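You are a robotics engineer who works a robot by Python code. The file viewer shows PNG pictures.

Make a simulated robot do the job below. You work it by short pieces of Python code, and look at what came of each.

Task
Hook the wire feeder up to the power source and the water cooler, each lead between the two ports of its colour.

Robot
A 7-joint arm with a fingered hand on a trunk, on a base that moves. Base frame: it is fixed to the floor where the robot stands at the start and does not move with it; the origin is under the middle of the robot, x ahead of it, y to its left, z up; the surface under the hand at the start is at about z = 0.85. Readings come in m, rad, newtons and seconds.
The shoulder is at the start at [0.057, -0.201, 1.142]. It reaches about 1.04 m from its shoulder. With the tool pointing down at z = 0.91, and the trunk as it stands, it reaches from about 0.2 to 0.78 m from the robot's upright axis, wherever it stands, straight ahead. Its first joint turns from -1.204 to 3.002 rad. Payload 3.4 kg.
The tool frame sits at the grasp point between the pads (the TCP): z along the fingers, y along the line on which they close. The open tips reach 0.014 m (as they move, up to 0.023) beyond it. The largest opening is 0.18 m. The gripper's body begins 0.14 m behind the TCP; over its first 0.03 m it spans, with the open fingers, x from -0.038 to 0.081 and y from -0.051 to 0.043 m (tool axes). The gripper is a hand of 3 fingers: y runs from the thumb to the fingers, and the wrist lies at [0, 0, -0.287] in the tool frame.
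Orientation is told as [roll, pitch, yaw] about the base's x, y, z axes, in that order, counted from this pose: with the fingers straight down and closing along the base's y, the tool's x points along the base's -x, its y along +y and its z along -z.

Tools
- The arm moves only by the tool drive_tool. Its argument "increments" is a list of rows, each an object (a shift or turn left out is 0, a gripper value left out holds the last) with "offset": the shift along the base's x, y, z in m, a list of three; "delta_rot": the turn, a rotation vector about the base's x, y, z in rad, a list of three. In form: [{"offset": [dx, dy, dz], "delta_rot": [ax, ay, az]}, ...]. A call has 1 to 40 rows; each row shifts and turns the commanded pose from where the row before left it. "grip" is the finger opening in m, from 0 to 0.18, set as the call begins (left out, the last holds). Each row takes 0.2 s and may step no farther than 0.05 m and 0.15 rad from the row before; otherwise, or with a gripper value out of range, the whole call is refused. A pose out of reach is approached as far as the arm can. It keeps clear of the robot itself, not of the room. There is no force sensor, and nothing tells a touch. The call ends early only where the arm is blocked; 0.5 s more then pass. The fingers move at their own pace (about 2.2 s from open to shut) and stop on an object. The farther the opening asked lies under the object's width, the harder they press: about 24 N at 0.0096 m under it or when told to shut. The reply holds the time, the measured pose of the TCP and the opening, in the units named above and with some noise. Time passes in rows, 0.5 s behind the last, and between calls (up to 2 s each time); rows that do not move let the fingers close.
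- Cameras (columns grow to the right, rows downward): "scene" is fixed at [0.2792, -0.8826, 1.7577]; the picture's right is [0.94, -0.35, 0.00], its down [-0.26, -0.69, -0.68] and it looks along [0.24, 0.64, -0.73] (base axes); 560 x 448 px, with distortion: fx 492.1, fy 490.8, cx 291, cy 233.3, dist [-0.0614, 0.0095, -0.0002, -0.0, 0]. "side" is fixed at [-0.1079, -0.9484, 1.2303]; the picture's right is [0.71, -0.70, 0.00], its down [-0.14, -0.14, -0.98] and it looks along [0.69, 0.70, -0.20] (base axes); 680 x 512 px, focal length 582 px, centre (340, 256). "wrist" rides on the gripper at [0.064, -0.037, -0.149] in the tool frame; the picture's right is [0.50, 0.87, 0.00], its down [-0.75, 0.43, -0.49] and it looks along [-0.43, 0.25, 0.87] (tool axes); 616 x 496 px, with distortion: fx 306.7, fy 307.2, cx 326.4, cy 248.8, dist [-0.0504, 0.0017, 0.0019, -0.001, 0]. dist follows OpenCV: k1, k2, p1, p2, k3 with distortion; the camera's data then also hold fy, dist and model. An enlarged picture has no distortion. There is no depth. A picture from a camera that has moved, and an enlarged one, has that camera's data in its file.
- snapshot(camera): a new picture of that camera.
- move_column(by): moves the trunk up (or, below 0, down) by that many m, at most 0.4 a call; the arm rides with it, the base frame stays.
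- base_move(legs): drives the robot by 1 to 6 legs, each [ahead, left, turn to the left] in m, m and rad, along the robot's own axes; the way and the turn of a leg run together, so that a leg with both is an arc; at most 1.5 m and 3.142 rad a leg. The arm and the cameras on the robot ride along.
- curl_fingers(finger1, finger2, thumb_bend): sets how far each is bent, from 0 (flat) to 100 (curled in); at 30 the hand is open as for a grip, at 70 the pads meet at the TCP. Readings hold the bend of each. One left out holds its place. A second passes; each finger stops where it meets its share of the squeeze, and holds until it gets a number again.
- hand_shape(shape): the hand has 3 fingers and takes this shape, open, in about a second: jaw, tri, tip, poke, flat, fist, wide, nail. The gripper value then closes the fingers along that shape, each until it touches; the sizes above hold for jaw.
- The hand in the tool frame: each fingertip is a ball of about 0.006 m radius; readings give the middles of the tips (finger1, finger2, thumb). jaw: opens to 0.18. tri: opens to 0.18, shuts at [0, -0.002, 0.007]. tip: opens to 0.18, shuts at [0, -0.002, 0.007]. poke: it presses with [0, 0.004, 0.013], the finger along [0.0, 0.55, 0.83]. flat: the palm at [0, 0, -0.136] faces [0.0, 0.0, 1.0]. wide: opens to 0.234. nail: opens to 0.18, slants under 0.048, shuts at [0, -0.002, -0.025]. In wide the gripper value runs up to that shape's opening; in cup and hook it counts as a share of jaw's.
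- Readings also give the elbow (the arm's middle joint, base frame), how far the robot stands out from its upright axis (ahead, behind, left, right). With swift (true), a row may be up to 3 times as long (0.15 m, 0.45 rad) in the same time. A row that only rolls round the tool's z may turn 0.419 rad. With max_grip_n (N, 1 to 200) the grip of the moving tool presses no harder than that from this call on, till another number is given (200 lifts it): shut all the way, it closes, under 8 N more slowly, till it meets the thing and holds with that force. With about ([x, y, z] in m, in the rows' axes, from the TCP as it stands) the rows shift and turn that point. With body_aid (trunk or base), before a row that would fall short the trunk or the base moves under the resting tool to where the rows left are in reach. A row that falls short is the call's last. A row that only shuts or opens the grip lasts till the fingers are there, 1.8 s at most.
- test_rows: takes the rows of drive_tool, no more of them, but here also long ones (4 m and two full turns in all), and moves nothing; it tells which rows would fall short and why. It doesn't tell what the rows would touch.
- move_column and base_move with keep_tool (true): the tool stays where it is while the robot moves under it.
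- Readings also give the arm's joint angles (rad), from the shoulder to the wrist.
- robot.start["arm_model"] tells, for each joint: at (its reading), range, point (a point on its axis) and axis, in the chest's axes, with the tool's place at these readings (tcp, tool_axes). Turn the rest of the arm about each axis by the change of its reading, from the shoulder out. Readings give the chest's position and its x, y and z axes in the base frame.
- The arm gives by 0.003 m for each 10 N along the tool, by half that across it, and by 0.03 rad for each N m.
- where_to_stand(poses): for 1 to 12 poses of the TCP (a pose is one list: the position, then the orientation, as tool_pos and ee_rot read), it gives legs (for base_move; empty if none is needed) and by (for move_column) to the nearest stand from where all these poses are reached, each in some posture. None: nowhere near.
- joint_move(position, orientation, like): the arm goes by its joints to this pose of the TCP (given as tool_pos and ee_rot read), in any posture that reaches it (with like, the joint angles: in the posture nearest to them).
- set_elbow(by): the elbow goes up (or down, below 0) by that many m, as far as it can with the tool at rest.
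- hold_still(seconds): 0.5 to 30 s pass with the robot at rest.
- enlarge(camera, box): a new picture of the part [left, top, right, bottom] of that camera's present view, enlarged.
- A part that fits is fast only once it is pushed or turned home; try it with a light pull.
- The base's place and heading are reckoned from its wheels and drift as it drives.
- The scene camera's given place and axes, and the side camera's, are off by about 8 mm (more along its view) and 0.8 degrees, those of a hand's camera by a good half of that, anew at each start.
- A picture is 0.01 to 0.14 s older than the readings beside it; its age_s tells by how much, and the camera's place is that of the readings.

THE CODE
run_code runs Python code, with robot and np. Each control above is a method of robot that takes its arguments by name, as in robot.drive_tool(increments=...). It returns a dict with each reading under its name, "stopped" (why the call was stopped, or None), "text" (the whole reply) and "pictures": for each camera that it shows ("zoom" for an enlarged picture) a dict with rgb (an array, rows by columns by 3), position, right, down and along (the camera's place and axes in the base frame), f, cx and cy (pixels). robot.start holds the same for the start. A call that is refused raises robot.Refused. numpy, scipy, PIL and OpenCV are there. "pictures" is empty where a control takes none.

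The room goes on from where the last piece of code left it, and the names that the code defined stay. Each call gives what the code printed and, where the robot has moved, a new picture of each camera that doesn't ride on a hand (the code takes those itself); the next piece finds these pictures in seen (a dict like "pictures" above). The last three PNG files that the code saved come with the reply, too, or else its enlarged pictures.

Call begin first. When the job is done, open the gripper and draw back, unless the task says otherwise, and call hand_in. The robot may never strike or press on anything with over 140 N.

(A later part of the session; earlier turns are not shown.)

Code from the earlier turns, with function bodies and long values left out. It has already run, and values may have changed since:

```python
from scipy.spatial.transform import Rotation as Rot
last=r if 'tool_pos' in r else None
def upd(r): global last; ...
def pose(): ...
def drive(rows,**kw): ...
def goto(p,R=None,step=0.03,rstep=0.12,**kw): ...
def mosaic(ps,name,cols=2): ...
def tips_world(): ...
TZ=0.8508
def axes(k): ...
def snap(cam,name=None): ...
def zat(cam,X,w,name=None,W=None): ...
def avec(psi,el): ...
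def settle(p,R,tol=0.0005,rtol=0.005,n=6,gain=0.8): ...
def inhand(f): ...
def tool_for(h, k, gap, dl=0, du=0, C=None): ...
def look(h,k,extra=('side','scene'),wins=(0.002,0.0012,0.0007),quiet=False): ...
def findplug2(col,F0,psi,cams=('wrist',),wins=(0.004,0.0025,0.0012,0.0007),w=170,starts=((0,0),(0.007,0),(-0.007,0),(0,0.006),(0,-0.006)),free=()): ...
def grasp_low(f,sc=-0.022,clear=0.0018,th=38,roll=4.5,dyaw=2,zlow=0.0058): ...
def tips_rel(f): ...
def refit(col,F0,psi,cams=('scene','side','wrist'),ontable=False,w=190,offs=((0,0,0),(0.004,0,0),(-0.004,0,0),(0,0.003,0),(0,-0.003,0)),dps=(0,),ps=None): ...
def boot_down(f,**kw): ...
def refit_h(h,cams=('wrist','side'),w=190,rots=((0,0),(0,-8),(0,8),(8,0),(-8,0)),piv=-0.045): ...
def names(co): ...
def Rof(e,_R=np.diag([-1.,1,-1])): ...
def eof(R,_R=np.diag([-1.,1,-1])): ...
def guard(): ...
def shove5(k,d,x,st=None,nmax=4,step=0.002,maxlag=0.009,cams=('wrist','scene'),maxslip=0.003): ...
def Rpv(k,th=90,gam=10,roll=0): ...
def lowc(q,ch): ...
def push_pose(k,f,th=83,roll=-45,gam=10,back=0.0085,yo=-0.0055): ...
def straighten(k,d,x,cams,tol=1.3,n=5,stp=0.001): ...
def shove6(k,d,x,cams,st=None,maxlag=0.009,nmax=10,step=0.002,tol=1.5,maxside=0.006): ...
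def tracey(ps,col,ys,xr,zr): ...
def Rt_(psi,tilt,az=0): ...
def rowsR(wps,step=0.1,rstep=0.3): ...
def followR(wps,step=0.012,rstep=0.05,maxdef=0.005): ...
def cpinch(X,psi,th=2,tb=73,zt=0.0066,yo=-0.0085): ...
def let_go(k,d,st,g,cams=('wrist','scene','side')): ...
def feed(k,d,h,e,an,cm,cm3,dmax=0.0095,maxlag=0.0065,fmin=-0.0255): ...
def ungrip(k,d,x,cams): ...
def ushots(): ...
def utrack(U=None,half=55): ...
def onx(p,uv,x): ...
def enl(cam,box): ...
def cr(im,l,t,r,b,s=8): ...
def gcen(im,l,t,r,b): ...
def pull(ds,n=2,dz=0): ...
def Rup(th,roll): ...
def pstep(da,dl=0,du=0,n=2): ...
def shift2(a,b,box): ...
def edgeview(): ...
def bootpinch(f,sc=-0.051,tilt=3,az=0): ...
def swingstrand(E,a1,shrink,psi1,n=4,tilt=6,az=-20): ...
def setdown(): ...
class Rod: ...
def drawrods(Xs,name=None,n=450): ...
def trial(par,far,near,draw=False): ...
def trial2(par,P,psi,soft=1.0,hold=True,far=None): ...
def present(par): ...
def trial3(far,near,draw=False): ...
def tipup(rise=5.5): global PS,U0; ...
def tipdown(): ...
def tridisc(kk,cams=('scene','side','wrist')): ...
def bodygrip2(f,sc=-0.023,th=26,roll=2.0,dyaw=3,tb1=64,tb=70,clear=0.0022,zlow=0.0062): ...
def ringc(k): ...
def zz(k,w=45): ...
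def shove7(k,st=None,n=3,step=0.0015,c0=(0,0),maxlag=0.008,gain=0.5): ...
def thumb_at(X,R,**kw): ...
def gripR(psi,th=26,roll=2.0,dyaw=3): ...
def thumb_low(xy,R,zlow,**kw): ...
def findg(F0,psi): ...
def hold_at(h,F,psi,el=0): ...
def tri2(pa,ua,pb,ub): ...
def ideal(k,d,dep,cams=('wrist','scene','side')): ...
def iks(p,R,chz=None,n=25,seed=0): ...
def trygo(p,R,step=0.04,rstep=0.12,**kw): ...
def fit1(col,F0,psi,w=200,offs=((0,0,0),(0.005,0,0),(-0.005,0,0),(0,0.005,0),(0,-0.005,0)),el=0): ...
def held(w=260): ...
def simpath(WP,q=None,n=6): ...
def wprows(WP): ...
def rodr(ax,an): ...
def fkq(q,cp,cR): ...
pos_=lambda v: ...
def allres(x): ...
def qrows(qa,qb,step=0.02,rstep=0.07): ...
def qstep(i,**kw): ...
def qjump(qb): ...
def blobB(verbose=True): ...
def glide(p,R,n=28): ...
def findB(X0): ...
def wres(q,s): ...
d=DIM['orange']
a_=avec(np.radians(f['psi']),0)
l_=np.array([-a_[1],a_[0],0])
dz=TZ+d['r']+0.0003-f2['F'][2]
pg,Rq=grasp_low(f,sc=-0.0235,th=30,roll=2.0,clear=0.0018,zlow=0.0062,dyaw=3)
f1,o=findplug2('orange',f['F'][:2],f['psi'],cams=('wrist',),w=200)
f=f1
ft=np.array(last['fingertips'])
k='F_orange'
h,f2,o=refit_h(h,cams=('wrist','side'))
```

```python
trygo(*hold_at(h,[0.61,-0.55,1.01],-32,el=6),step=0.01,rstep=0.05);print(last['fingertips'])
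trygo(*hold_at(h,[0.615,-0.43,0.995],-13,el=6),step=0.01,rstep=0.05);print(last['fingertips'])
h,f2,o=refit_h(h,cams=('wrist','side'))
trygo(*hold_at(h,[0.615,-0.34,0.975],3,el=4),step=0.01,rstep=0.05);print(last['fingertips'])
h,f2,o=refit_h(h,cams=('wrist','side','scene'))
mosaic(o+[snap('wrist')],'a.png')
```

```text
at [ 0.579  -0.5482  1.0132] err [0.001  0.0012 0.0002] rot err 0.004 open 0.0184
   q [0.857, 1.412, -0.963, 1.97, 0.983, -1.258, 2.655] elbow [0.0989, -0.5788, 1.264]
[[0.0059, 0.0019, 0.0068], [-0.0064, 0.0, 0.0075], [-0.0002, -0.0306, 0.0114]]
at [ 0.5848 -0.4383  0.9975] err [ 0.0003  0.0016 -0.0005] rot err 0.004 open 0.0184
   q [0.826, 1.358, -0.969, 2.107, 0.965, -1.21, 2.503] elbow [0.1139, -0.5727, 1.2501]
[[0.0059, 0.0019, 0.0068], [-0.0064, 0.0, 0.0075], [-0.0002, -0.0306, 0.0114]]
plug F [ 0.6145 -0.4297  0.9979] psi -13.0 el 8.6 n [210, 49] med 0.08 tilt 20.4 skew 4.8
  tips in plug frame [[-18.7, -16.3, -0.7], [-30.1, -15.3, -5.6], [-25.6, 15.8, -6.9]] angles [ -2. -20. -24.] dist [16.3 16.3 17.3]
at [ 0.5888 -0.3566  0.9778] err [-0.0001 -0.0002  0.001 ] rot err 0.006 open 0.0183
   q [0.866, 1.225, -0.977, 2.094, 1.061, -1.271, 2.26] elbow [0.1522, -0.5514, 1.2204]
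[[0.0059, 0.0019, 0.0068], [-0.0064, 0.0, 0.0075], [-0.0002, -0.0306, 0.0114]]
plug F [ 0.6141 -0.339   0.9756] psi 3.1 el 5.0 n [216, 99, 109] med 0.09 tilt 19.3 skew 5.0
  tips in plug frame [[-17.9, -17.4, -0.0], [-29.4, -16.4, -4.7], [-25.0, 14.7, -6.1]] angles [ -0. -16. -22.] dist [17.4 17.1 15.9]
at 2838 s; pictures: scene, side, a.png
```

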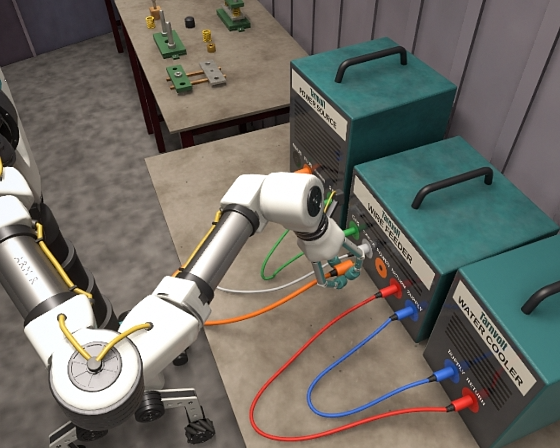

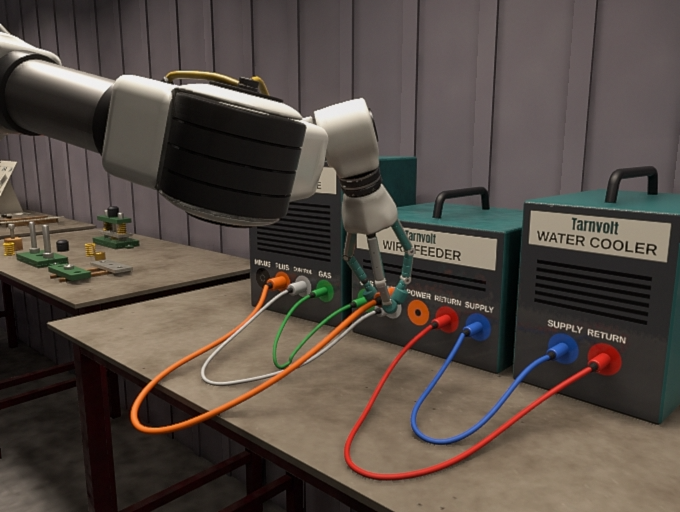

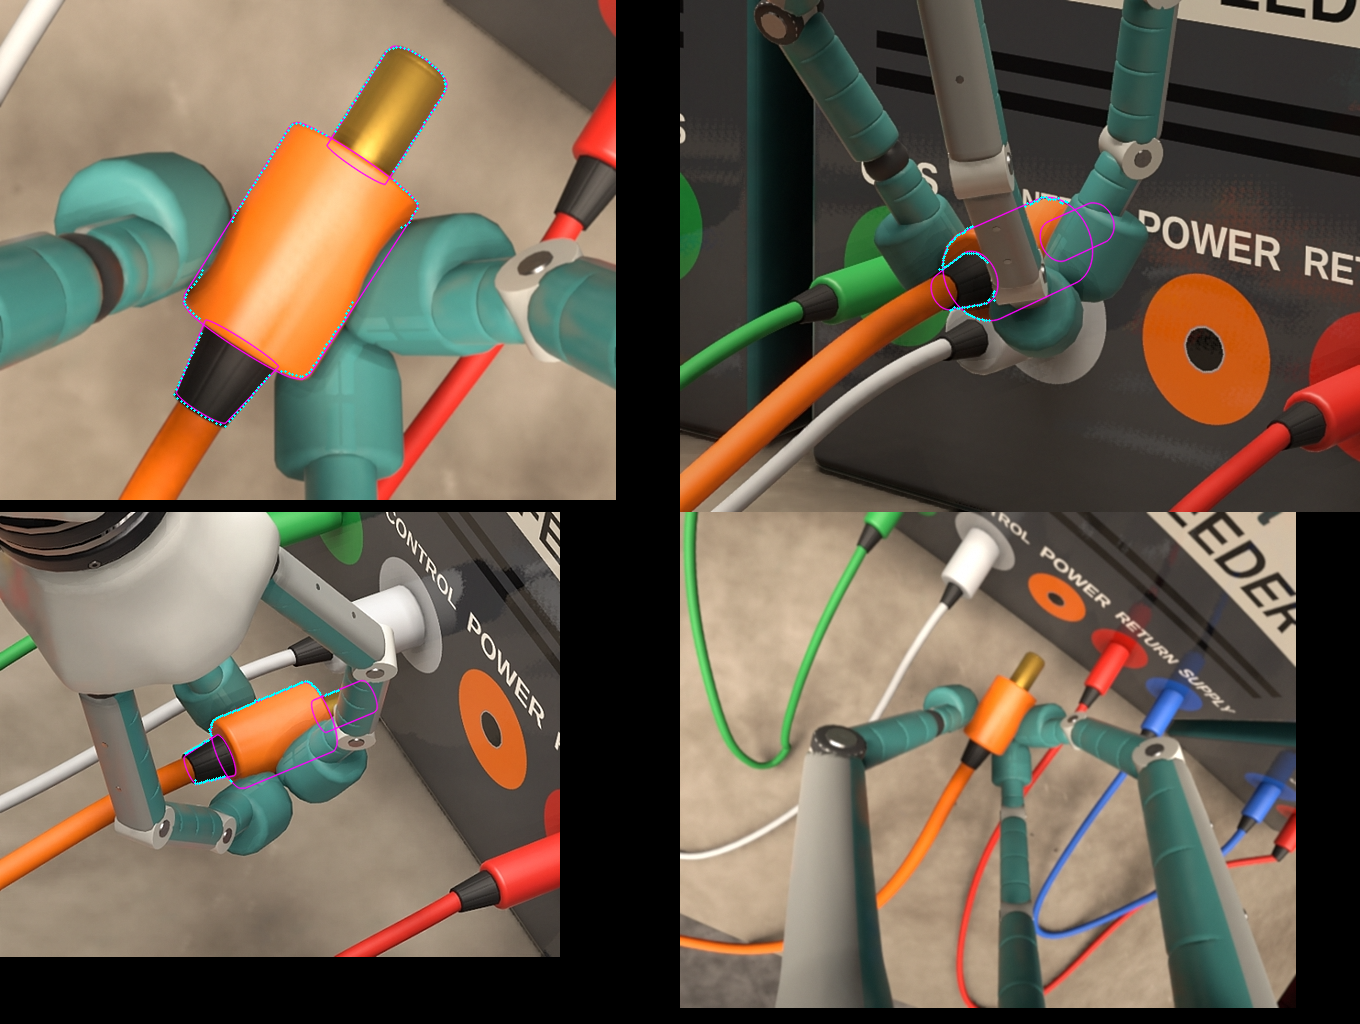

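```python
goto(*hold_at(h,[0.615,-0.337,0.91],3,el=3),step=0.01,rstep=0.05);print(last['fingertips'])
h,f2,o=refit_h(h,cams=('wrist','side','scene'))
pt,Rt=hold_at(h,[0.612,-0.337,TZ+d['r']+0.008],3,el=0)
goto(pt,Rt,step=0.008,rstep=0.05)
h,f2,o=refit_h(h,cams=('wrist','side','scene'));print((tips_world()[:,2]-TZ).round(4),last['joint angles'],last['elbow'])
mosaic(o+[snap('wrist')],'a.png')
```

```text
at [ 0.5906 -0.3575  0.9116] err [ 0.0008 -0.003  -0.0016] rot err 0.007 open 0.0183
[[0.0059, 0.0019, 0.0068], [-0.0064, 0.0, 0.0075], [-0.0002, -0.0306, 0.0114]]
plug F [ 0.6163 -0.3392  0.9087] psi 2.9 el 0.9 n [207, 94, 111] med 0.09 tilt 21.6 skew 5.1
  tips in plug frame [[-18.4, -18.2, -0.8], [-29.7, -17.3, -6.0], [-25.2, 13.8, -7.5]] angles [ -3. -19. -28.] dist [18.2 18.3 15.7]
at [ 0.5866 -0.3539  0.876 ] err [0.0002 0.0015 0.0012] rot err 0.005 open 0.0183
plug F [ 0.6111 -0.3365  0.8719] psi 2.8 el -1.7 n [209, 97, 107] med 0.19 tilt 23.1 skew 5.1
  tips in plug frame [[-17.2, -17.4, -0.6], [-28.4, -16.5, -6.1], [-23.9, 14.7, -7.2]] angles [ -2. -20. -26.] dist [17.4 17.6 16.3]
[0.021  0.0159 0.0147] [0.752, 1.145, -1.065, 1.97, 0.939, -1.152, 2.262] [0.1608, -0.5419, 1.1861]
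at 2842 s; pictures: scene, side, a.png
```

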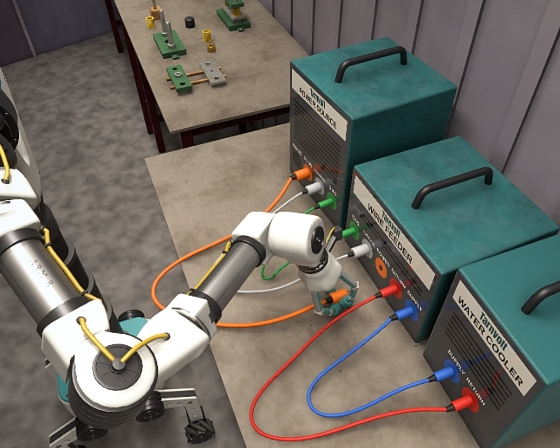

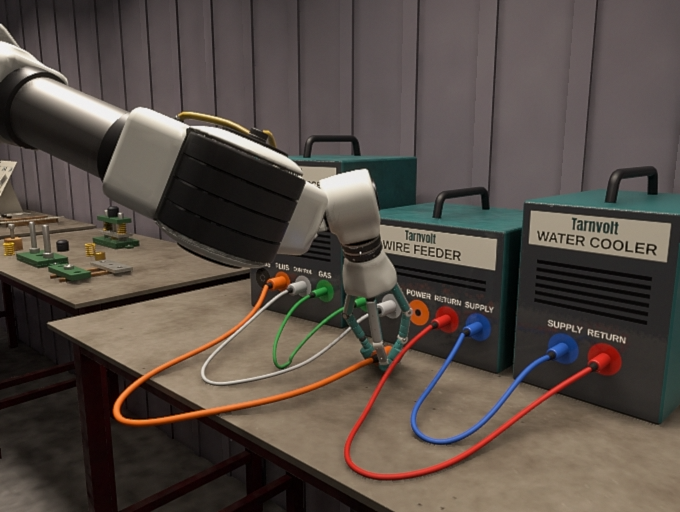

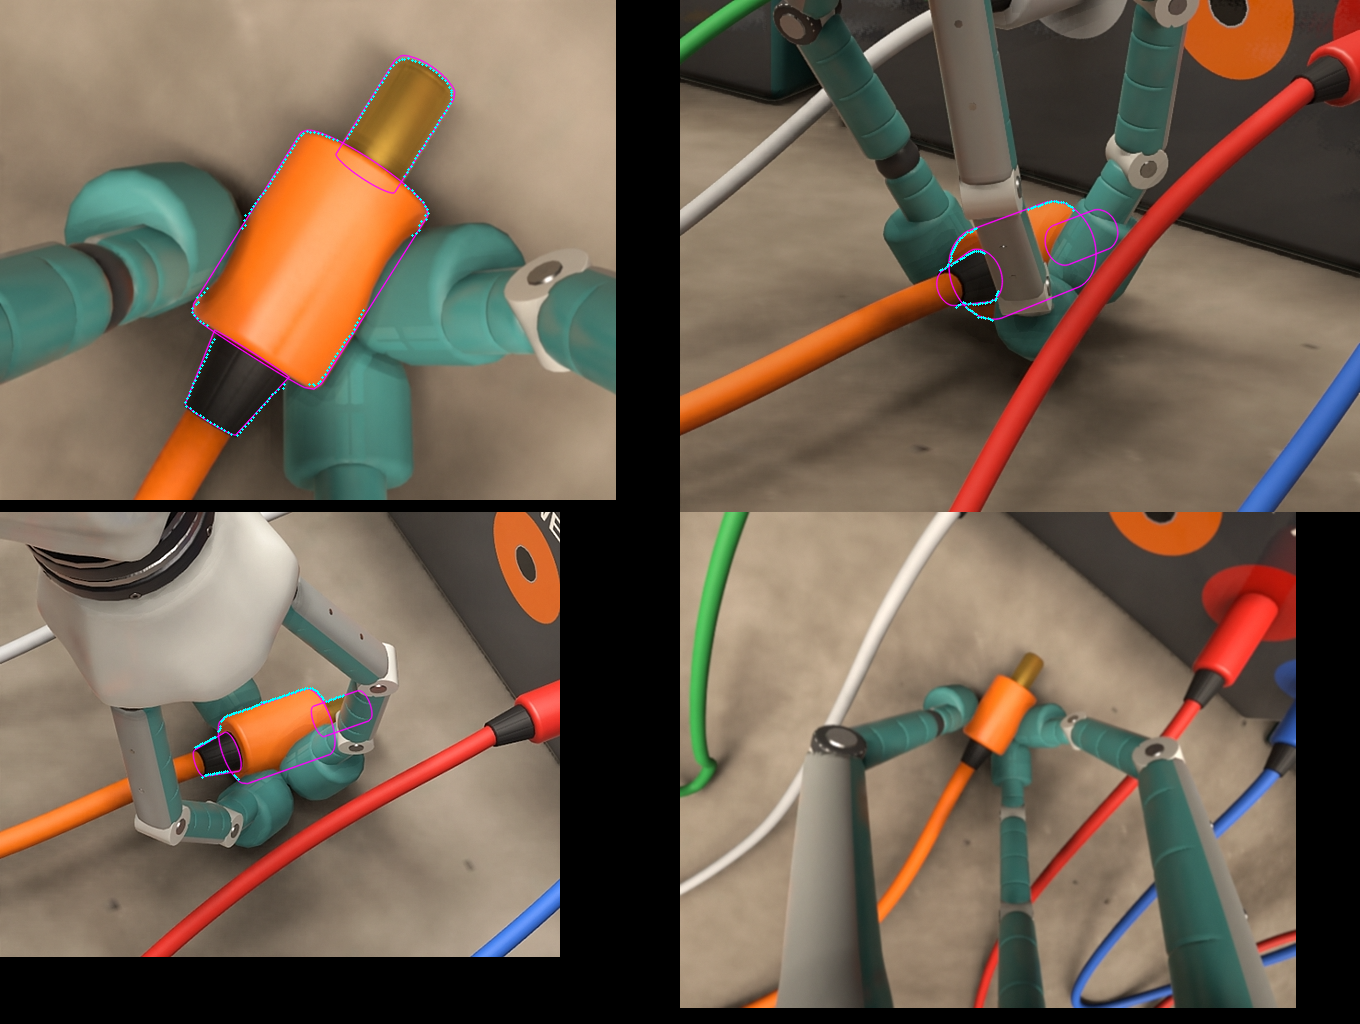

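```python
p_,R_=pose();G=(tips_world()[:2].mean(0)+tips_world()[2])/2
a_=avec(np.radians(3),0);l_=np.array([-a_[1],a_[0],0])
print('th now',np.degrees(np.arcsin(R_[:,2]@a_)))
Rr=Rot.from_rotvec(-np.radians(15)*l_).as_matrix();Rn=Rr@R_;pn=G+Rr@(p_-G)
print('th new',np.degrees(np.arcsin(Rn[:,2]@a_)))
trygo(pn,Rn,step=0.004,rstep=0.03)
h,f2,o=refit_h(h,cams=('wrist','side','scene'),rots=((0,0),(-8,0),(-14,0)),piv=-0.023);print((tips_world()[:,2]-TZ).round(4))
mosaic(o+[snap('wrist')],'a.png')
```

```text
th now 21.382002356106863
th new 36.3695812978652
at [ 0.584  -0.3537  0.8747] err [-0.0004  0.0003 -0.0005] rot err 0.008 open 0.0183
   q [0.529, 1.25, -1.042, 2.063, 0.548, -0.845, 2.485] elbow [0.1107, -0.5566, 1.1907]
plug F [ 0.6108 -0.3358  0.8746] psi 2.6 el 9.2 n [213, 46, 120] med 0.10 tilt 27.1 skew 5.6
  tips in plug frame [[-18.7, -17.7, 1.2], [-29.5, -16.9, -5.0], [-25.2, 14.3, -5.6]] angles [  4. -17. -21.] dist [17.8 17.6 15.4]
[0.0219 0.0141 0.0142]
at 2844 s; pictures: scene, side, a.png
```

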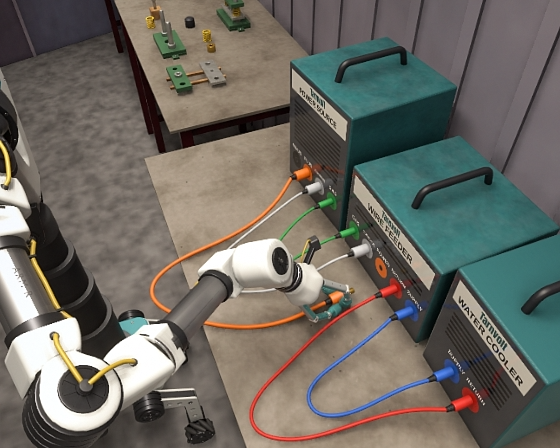

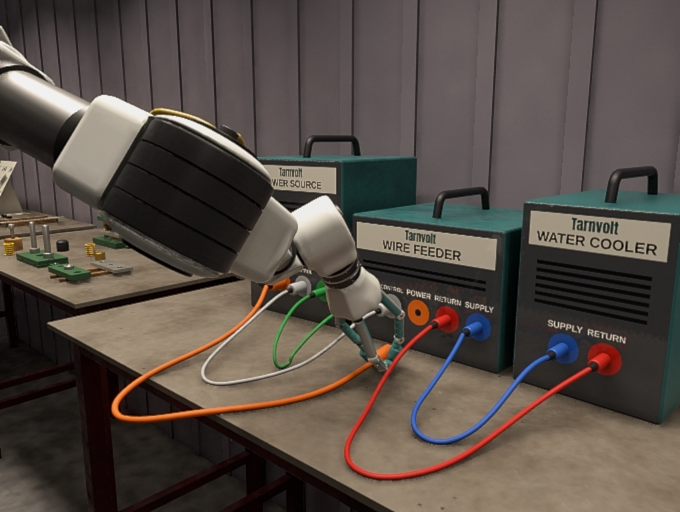

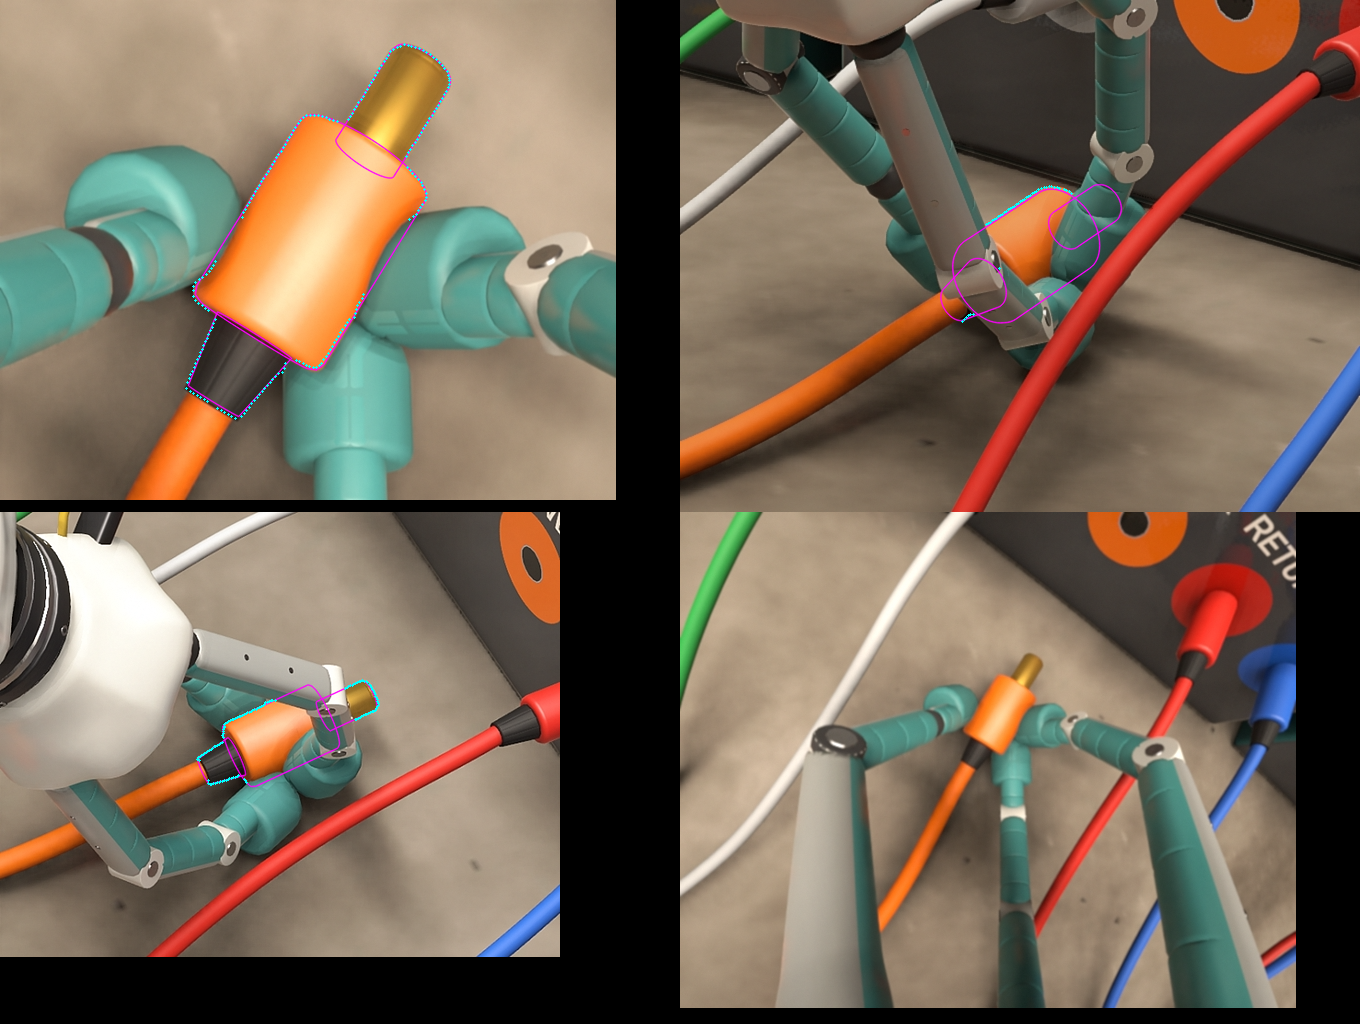

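```python
p_,R_=pose();G=(tips_world()[:2].mean(0)+tips_world()[2])/2
Rr=Rot.from_rotvec(-np.radians(2)*l_).as_matrix();Rn=Rr@R_;pn=G+Rr@(p_-G)+[0,0,-0.0058]
goto(pn,Rn,step=0.002,rstep=0.02);print((tips_world()[:,2]-TZ).round(4))
upd(robot.curl_fingers(thumb_bend=59));print(last['fingertips'],last['bend'])
upd(robot.hold_still(seconds=0.5))
f1,o=refit('orange',[0.611,-0.336,TZ+d['r']],3,cams=('wrist','scene'),ontable=False);print(tips_rel(f1),(tips_world()[:,2]-TZ).round(4))
mosaic(o+[zat('side',f1['F']-0.02*f1['a'],114)],'a.png')
```

```text
at [ 0.5849 -0.3539  0.8692] err [ 0.0012 -0.0002  0.0004] rot err 0.006 open 0.0183
[0.0168 0.0086 0.0089]
[[0.0044, 0.0043, 0.007], [-0.0059, 0.0043, 0.0074], [0.0002, -0.0311, 0.0069]] [70.0, 70.0, 59.0]
F [ 0.6227 -0.3386  0.8638] psi -6.2 el 9.4 [123, 76] 0.13
[[-28.6, -18.4, 4.1], [-34.9, -21.6, -3.7], [-38.6, 10.9, 0.0]] [0.017  0.0092 0.0129]
at 2847 s; pictures: scene, side, a.png
```

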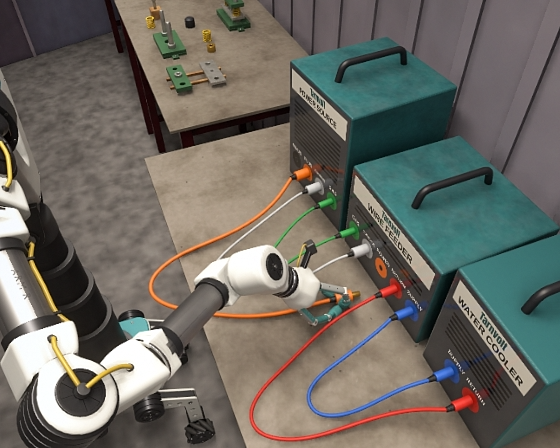

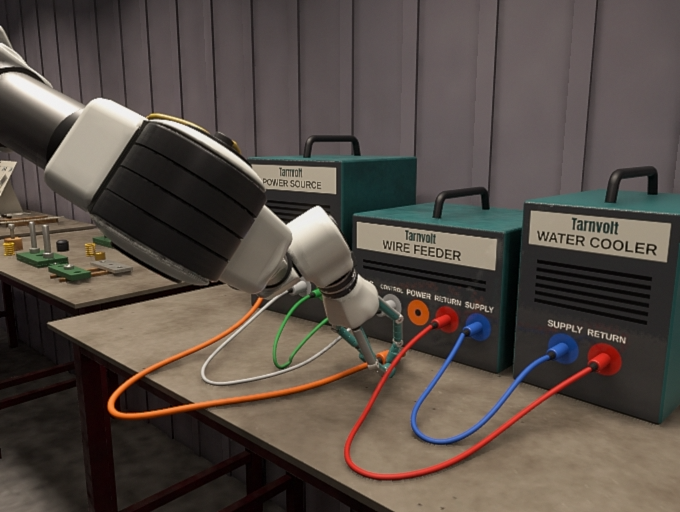

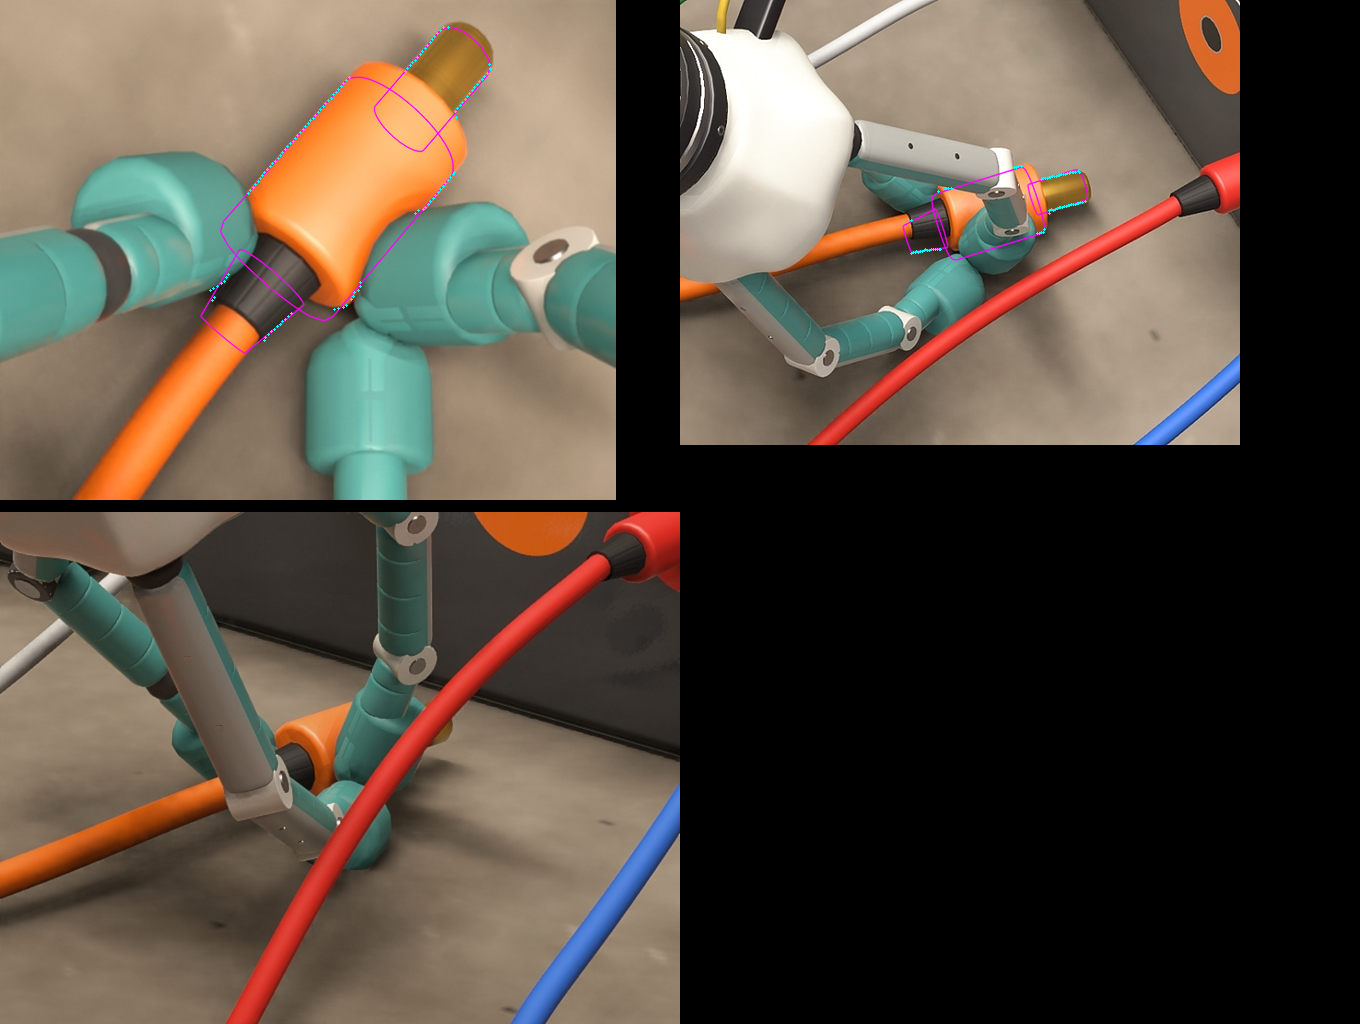

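```python
upd(robot.curl_fingers(thumb_bend=54));print(last['fingertips'],last['bend'])
drive([{'offset':(-0.003*l_+[0,0,0.001]).tolist()}])
f1,o=refit('orange',[0.627,-0.339,TZ+d['r']],-6,cams=('wrist','scene'),ontable=True,dps=(0,-6));print(tips_rel(f1),(tips_world()[:,2]-TZ).round(4))
mosaic(o+[zat('side',f1['F']-0.02*f1['a'],114),snap('wrist')],'a.png')
```

```text
[[0.0057, 0.0043, 0.0078], [-0.0055, 0.0041, 0.0069], [0.0001, -0.0423, 0.0072]] [70.0, 70.0, 54.0]
F [ 0.6285 -0.3452  0.8637] psi -15.0 el -0.0 [252, 53] 0.06
[[-29.4, -23.9, 3.0], [-38.0, -27.5, -3.2], [-52.0, 17.1, -0.6]] [0.0159 0.0096 0.0122]
at 2849 s; pictures: scene, side, a.png
```

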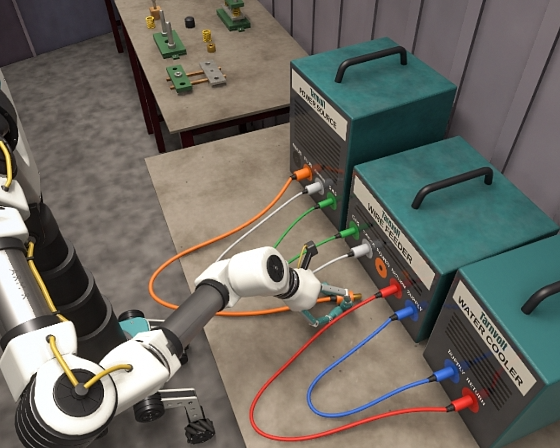

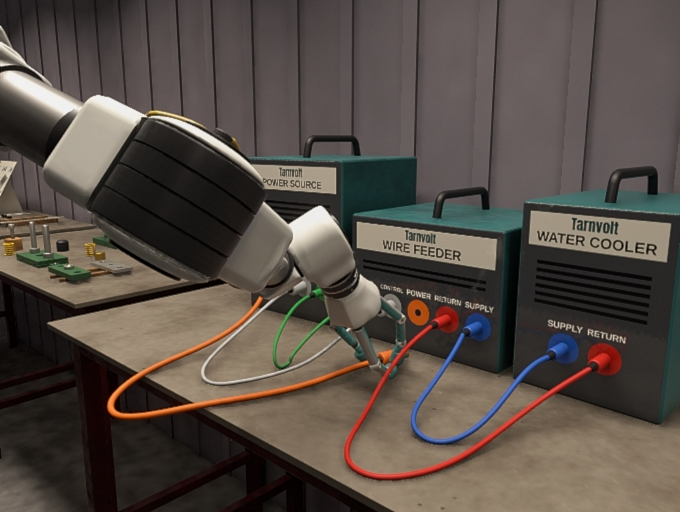

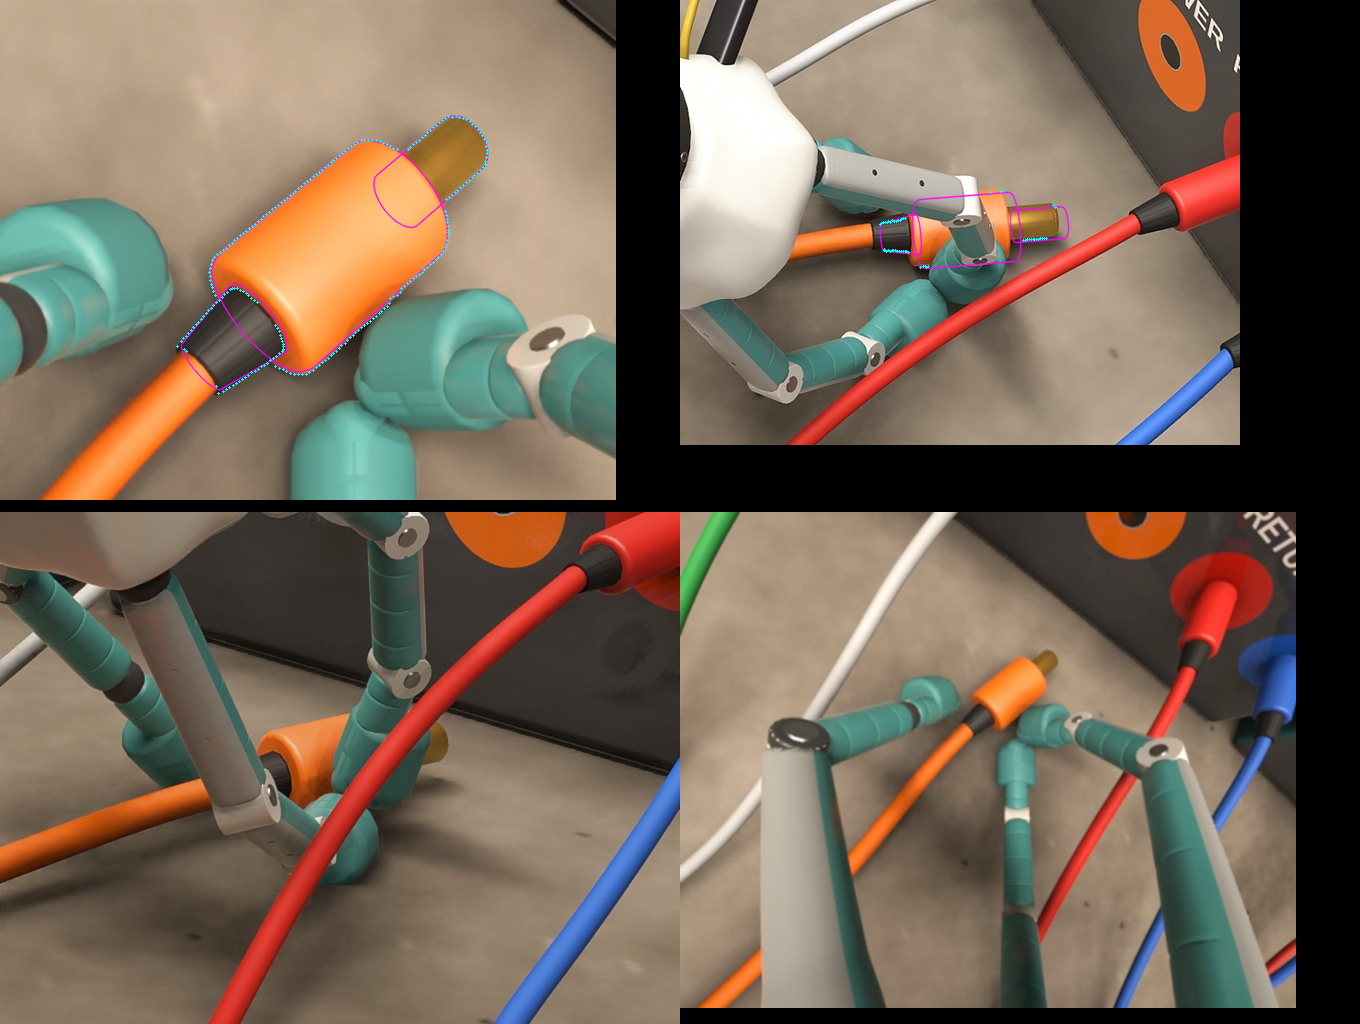

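```python
upd(robot.curl_fingers(thumb_bend=52))
fv=dict(F=np.array([0.6278,-0.3410,TZ+d['r']]),psi=-2,d=d)
pg,Rq=grasp_low(fv,sc=-0.0225,th=37,roll=2.0,clear=0.002,zlow=0.0072,dyaw=3);pg[2]-=0.0006
print(pg,pose()[0])
goto(pg,Rq,step=0.003,rstep=0.02);settle(pg,Rq,tol=0.0008,n=2,gain=0.6)
f1,o=refit('orange',f1['F'],-12,cams=('wrist','scene'),ontable=True,dps=(0,6));print(tips_rel(f1),(tips_world()[:,2]-TZ).round(4))
mosaic(o+[zat('side',f1['F']-0.02*f1['a'],114),snap('wrist')],'a.png')
```

```text
[ 0.6    -0.3573  0.8682] [ 0.5841 -0.3577  0.8695]
at [ 0.6002 -0.3562  0.8698] err [0.0002 0.0011 0.0016] rot err 0.008 open 0.0355
settled 1 err mm [1.3 0.1 0. ] rot [0.    0.006 0.001]
F [ 0.6273 -0.3442  0.8637] psi -15.2 el -0.0 [226, 117] 0.08
[[-14.1, -21.9, 1.9], [-23.2, -24.5, -4.2], [-33.5, 25.4, -2.3]] [0.0148 0.0087 0.0106]
at 2853 s; pictures: scene, side, a.png
```

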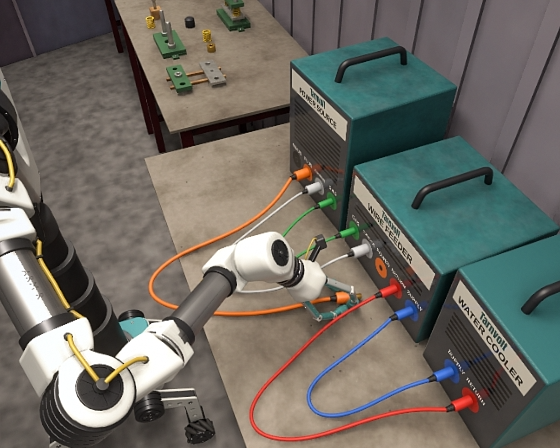

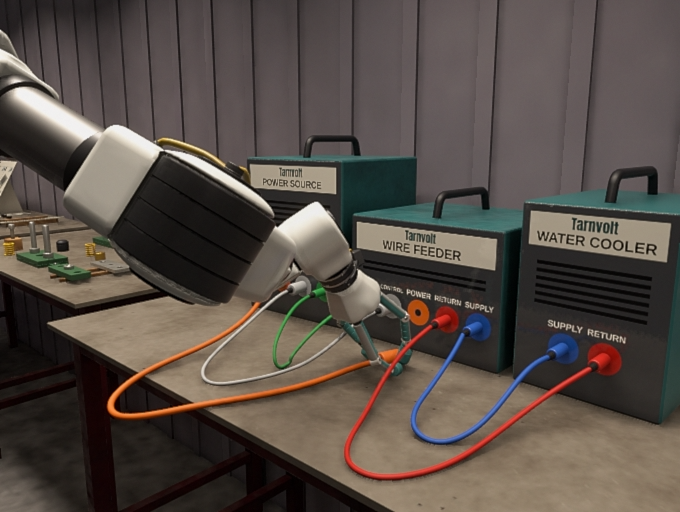

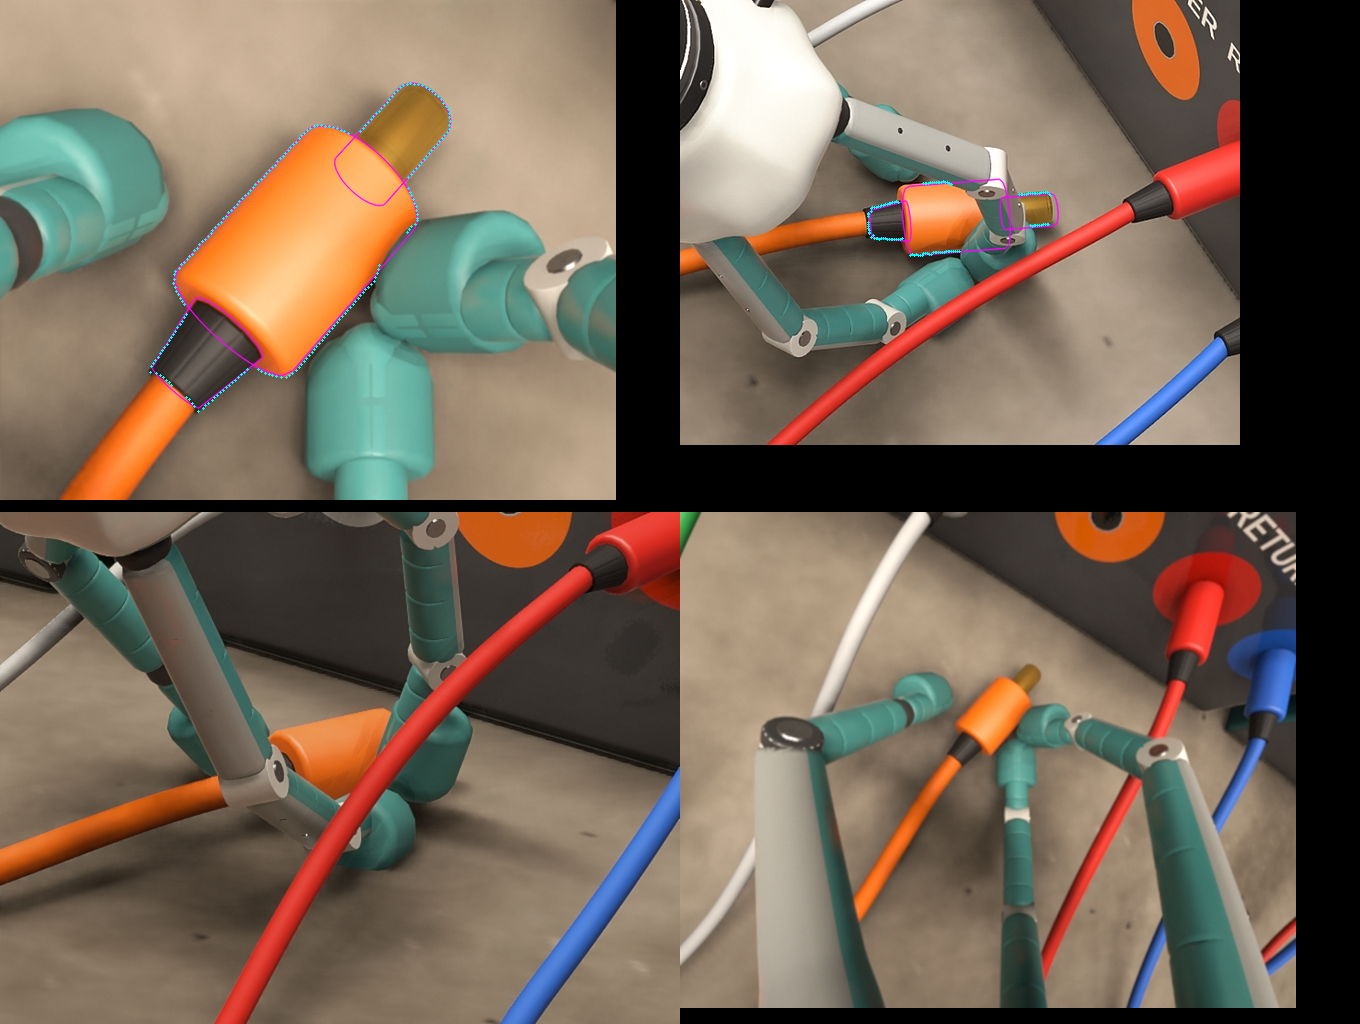

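```python
upd(robot.curl_fingers(thumb_bend=57));print(last['fingertips'],last['bend'])
upd(robot.curl_fingers(thumb_bend=68));print(last['fingertips'],last['bend'])
h=inhand(dict(F=np.array([0.628,-0.343,TZ+d['r']]),a=avec(np.radians(-5),0),d=d));ft=np.array(last['fingertips']);h['F'][1]=(ft[:2,1].mean()+ft[2,1])/2+0.002
drive([{'offset':[-0.001,0.0005,0.002]}]*2+[{'offset':[-0.001,0.001,0.003]}]*3);print(last['fingertips'],last['bend'])
h,f2,o=refit_h(h,cams=('wrist','scene','side'),piv=-0.02)
mosaic(o,'a.png')
```

```text
[[0.0057, 0.0043, 0.0078], [-0.0055, 0.0041, 0.0069], [-0.0006, -0.0395, 0.0065]] [70.0, 70.0, 55.0]
[[0.0058, 0.0045, 0.0081], [-0.0064, 0.0031, 0.0087], [0.0001, -0.0302, 0.0113]] [69.0, 70.0, 63.0]
[[0.0066, 0.003, 0.0065], [-0.0064, 0.0019, 0.0082], [0.0, -0.0304, 0.0114]] [70.0, 70.0, 63.0]
plug F [ 0.6217 -0.3425  0.8774] psi -10.3 el 3.0 n [203, 134, 73] med 0.14 tilt 34.8 skew 11.3
  tips in plug frame [[-16.1, -16.9, 2.8], [-25.8, -17.9, -6.0], [-25.2, 15.1, -5.7]] angles [ 10. -18. -21.] dist [17.1 18.9 16.2]
at 2856 s; pictures: scene, side, a.png
```

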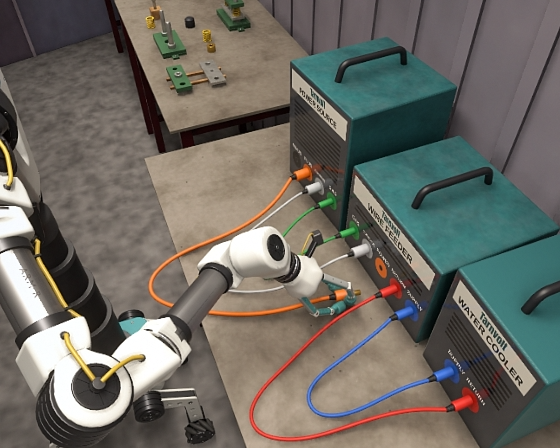

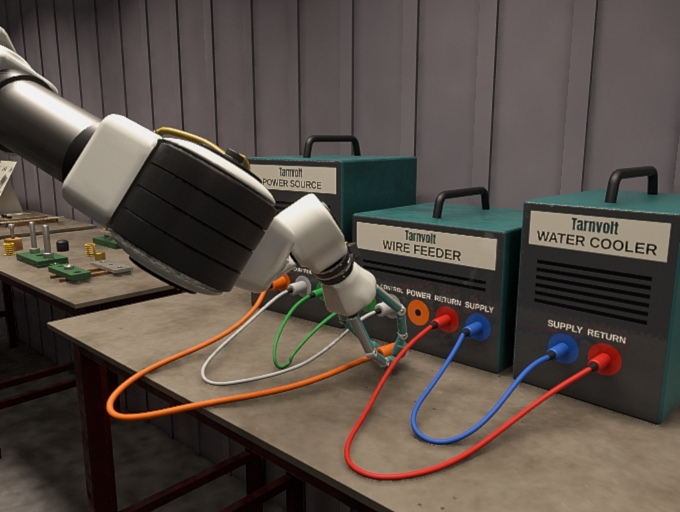

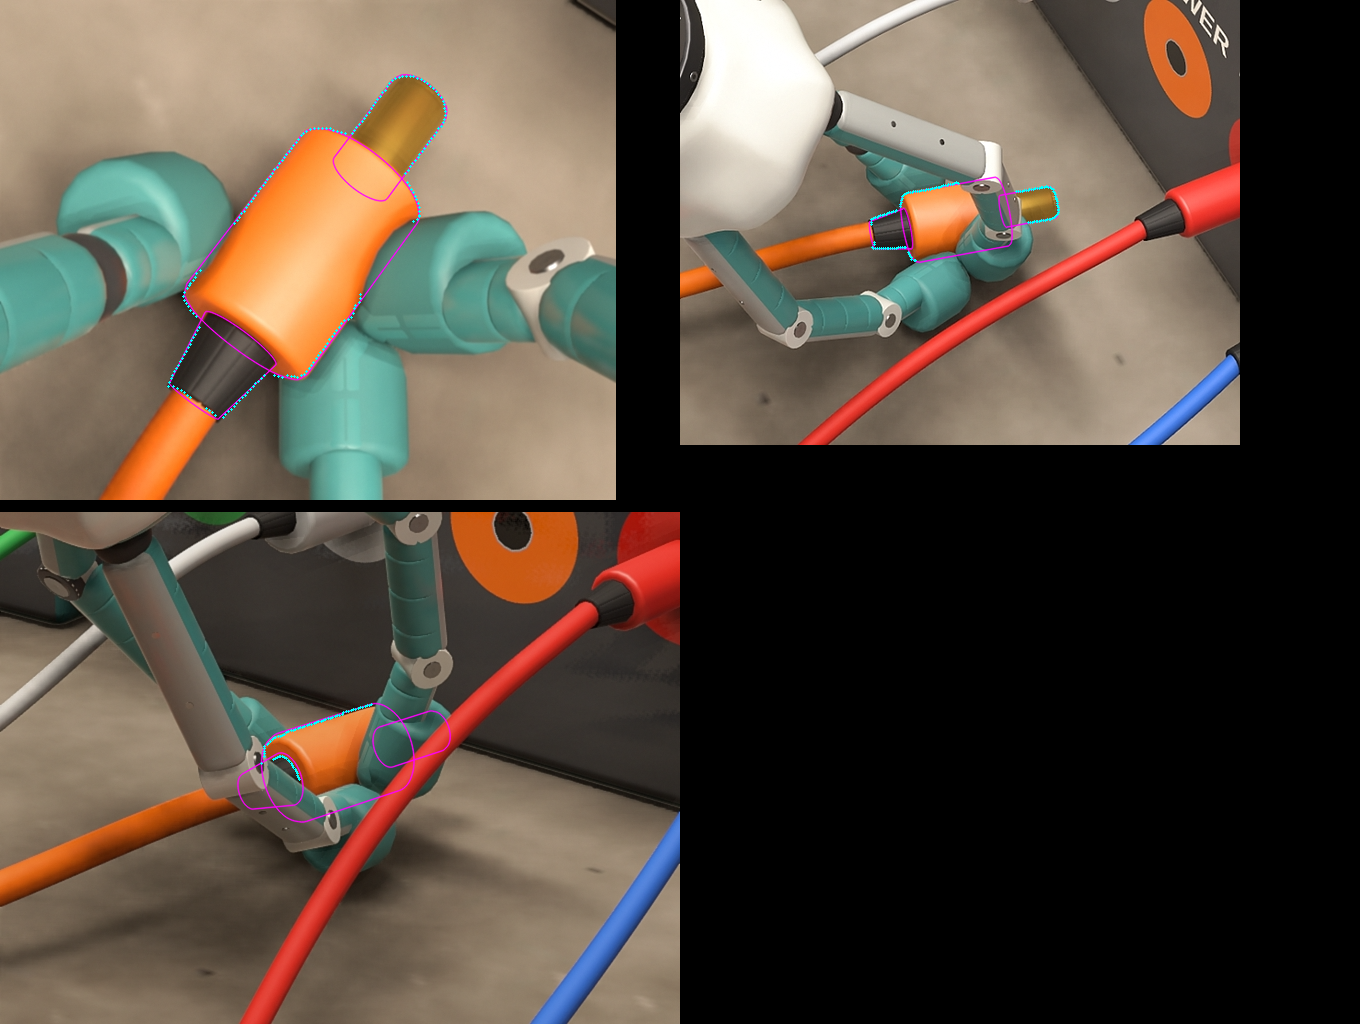

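```python
goto(*hold_at(h,[0.62,-0.339,0.905],-4),step=0.006,rstep=0.03)
pt,Rt=tool_for(h,k,0.048)
goto(pt,Rt,step=0.006,rstep=0.03);print(last['fingertips'])
h,f2,o=refit_h(h,cams=('wrist','side','scene'),piv=-0.02)
pt,Rt=tool_for(h,k,0.02)
goto(pt,Rt,step=0.006,rstep=0.03);print(last['joint angles'],last['elbow'],last['fingertips'])
h,f2,o=refit_h(h,cams=('wrist','side','scene'),piv=-0.02)
h,e,an,o=look(h,k,extra=('side','scene'))
mosaic(o[:3]+[snap('wrist')],'a.png')
```

```text
at [ 0.5935 -0.3526  0.9087] err [ 0.0002  0.0004 -0.0004] rot err 0.004 open 0.0199
at [ 0.5993 -0.3544  0.9299] err [-0.0004 -0.0008  0.0002] rot err 0.007 open 0.0196
[[0.005, 0.003, 0.0071], [-0.0072, 0.0012, 0.0092], [0.0, -0.0304, 0.0114]]
plug F [ 0.6233 -0.3369  0.9275] psi 0.7 el 5.7 n [197, 102, 127] med 0.20 tilt 28.6 skew 13.8
  tips in plug frame [[-15.6, -18.1, 0.9], [-25.4, -18.6, -6.8], [-25.9, 13.8, -4.7]] angles [  3. -20. -19.] dist [18.2 19.8 14.6]
at [ 0.6292 -0.3519  0.9309] err [-0.0003  0.0012  0.0003] rot err 0.003 open 0.0207
[0.806, 1.157, -1.005, 1.934, 1.031, -1.068, 2.033] [0.1635, -0.5398, 1.1964] [[0.0089, 0.01, 0.0096], [-0.0036, 0.0108, 0.0062], [0.0, -0.0246, 0.0103]]
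plug F [ 0.6561 -0.3364  0.93  ] psi 9.2 el 10.6 n [186, 115, 122] med 0.22 tilt 17.9 skew 7.8
  tips in plug frame [[-15.7, -19.2, -0.5], [-28.5, -21.7, -1.2], [-28.6, 14.1, -2.8]] angles [ -1.  -3. -11.] dist [19.2 21.7 14.4]
tip a,l,u [-19.4   0.3   7.6] yaw,el [5.3 9.5] n [63, 29, 58] shift [-1.   0.3 -0.2] | in hand [24.7 -7.3 14.3] tilt 18.9 skew 8.3
at 2862 s; pictures: scene, side, a.png
```

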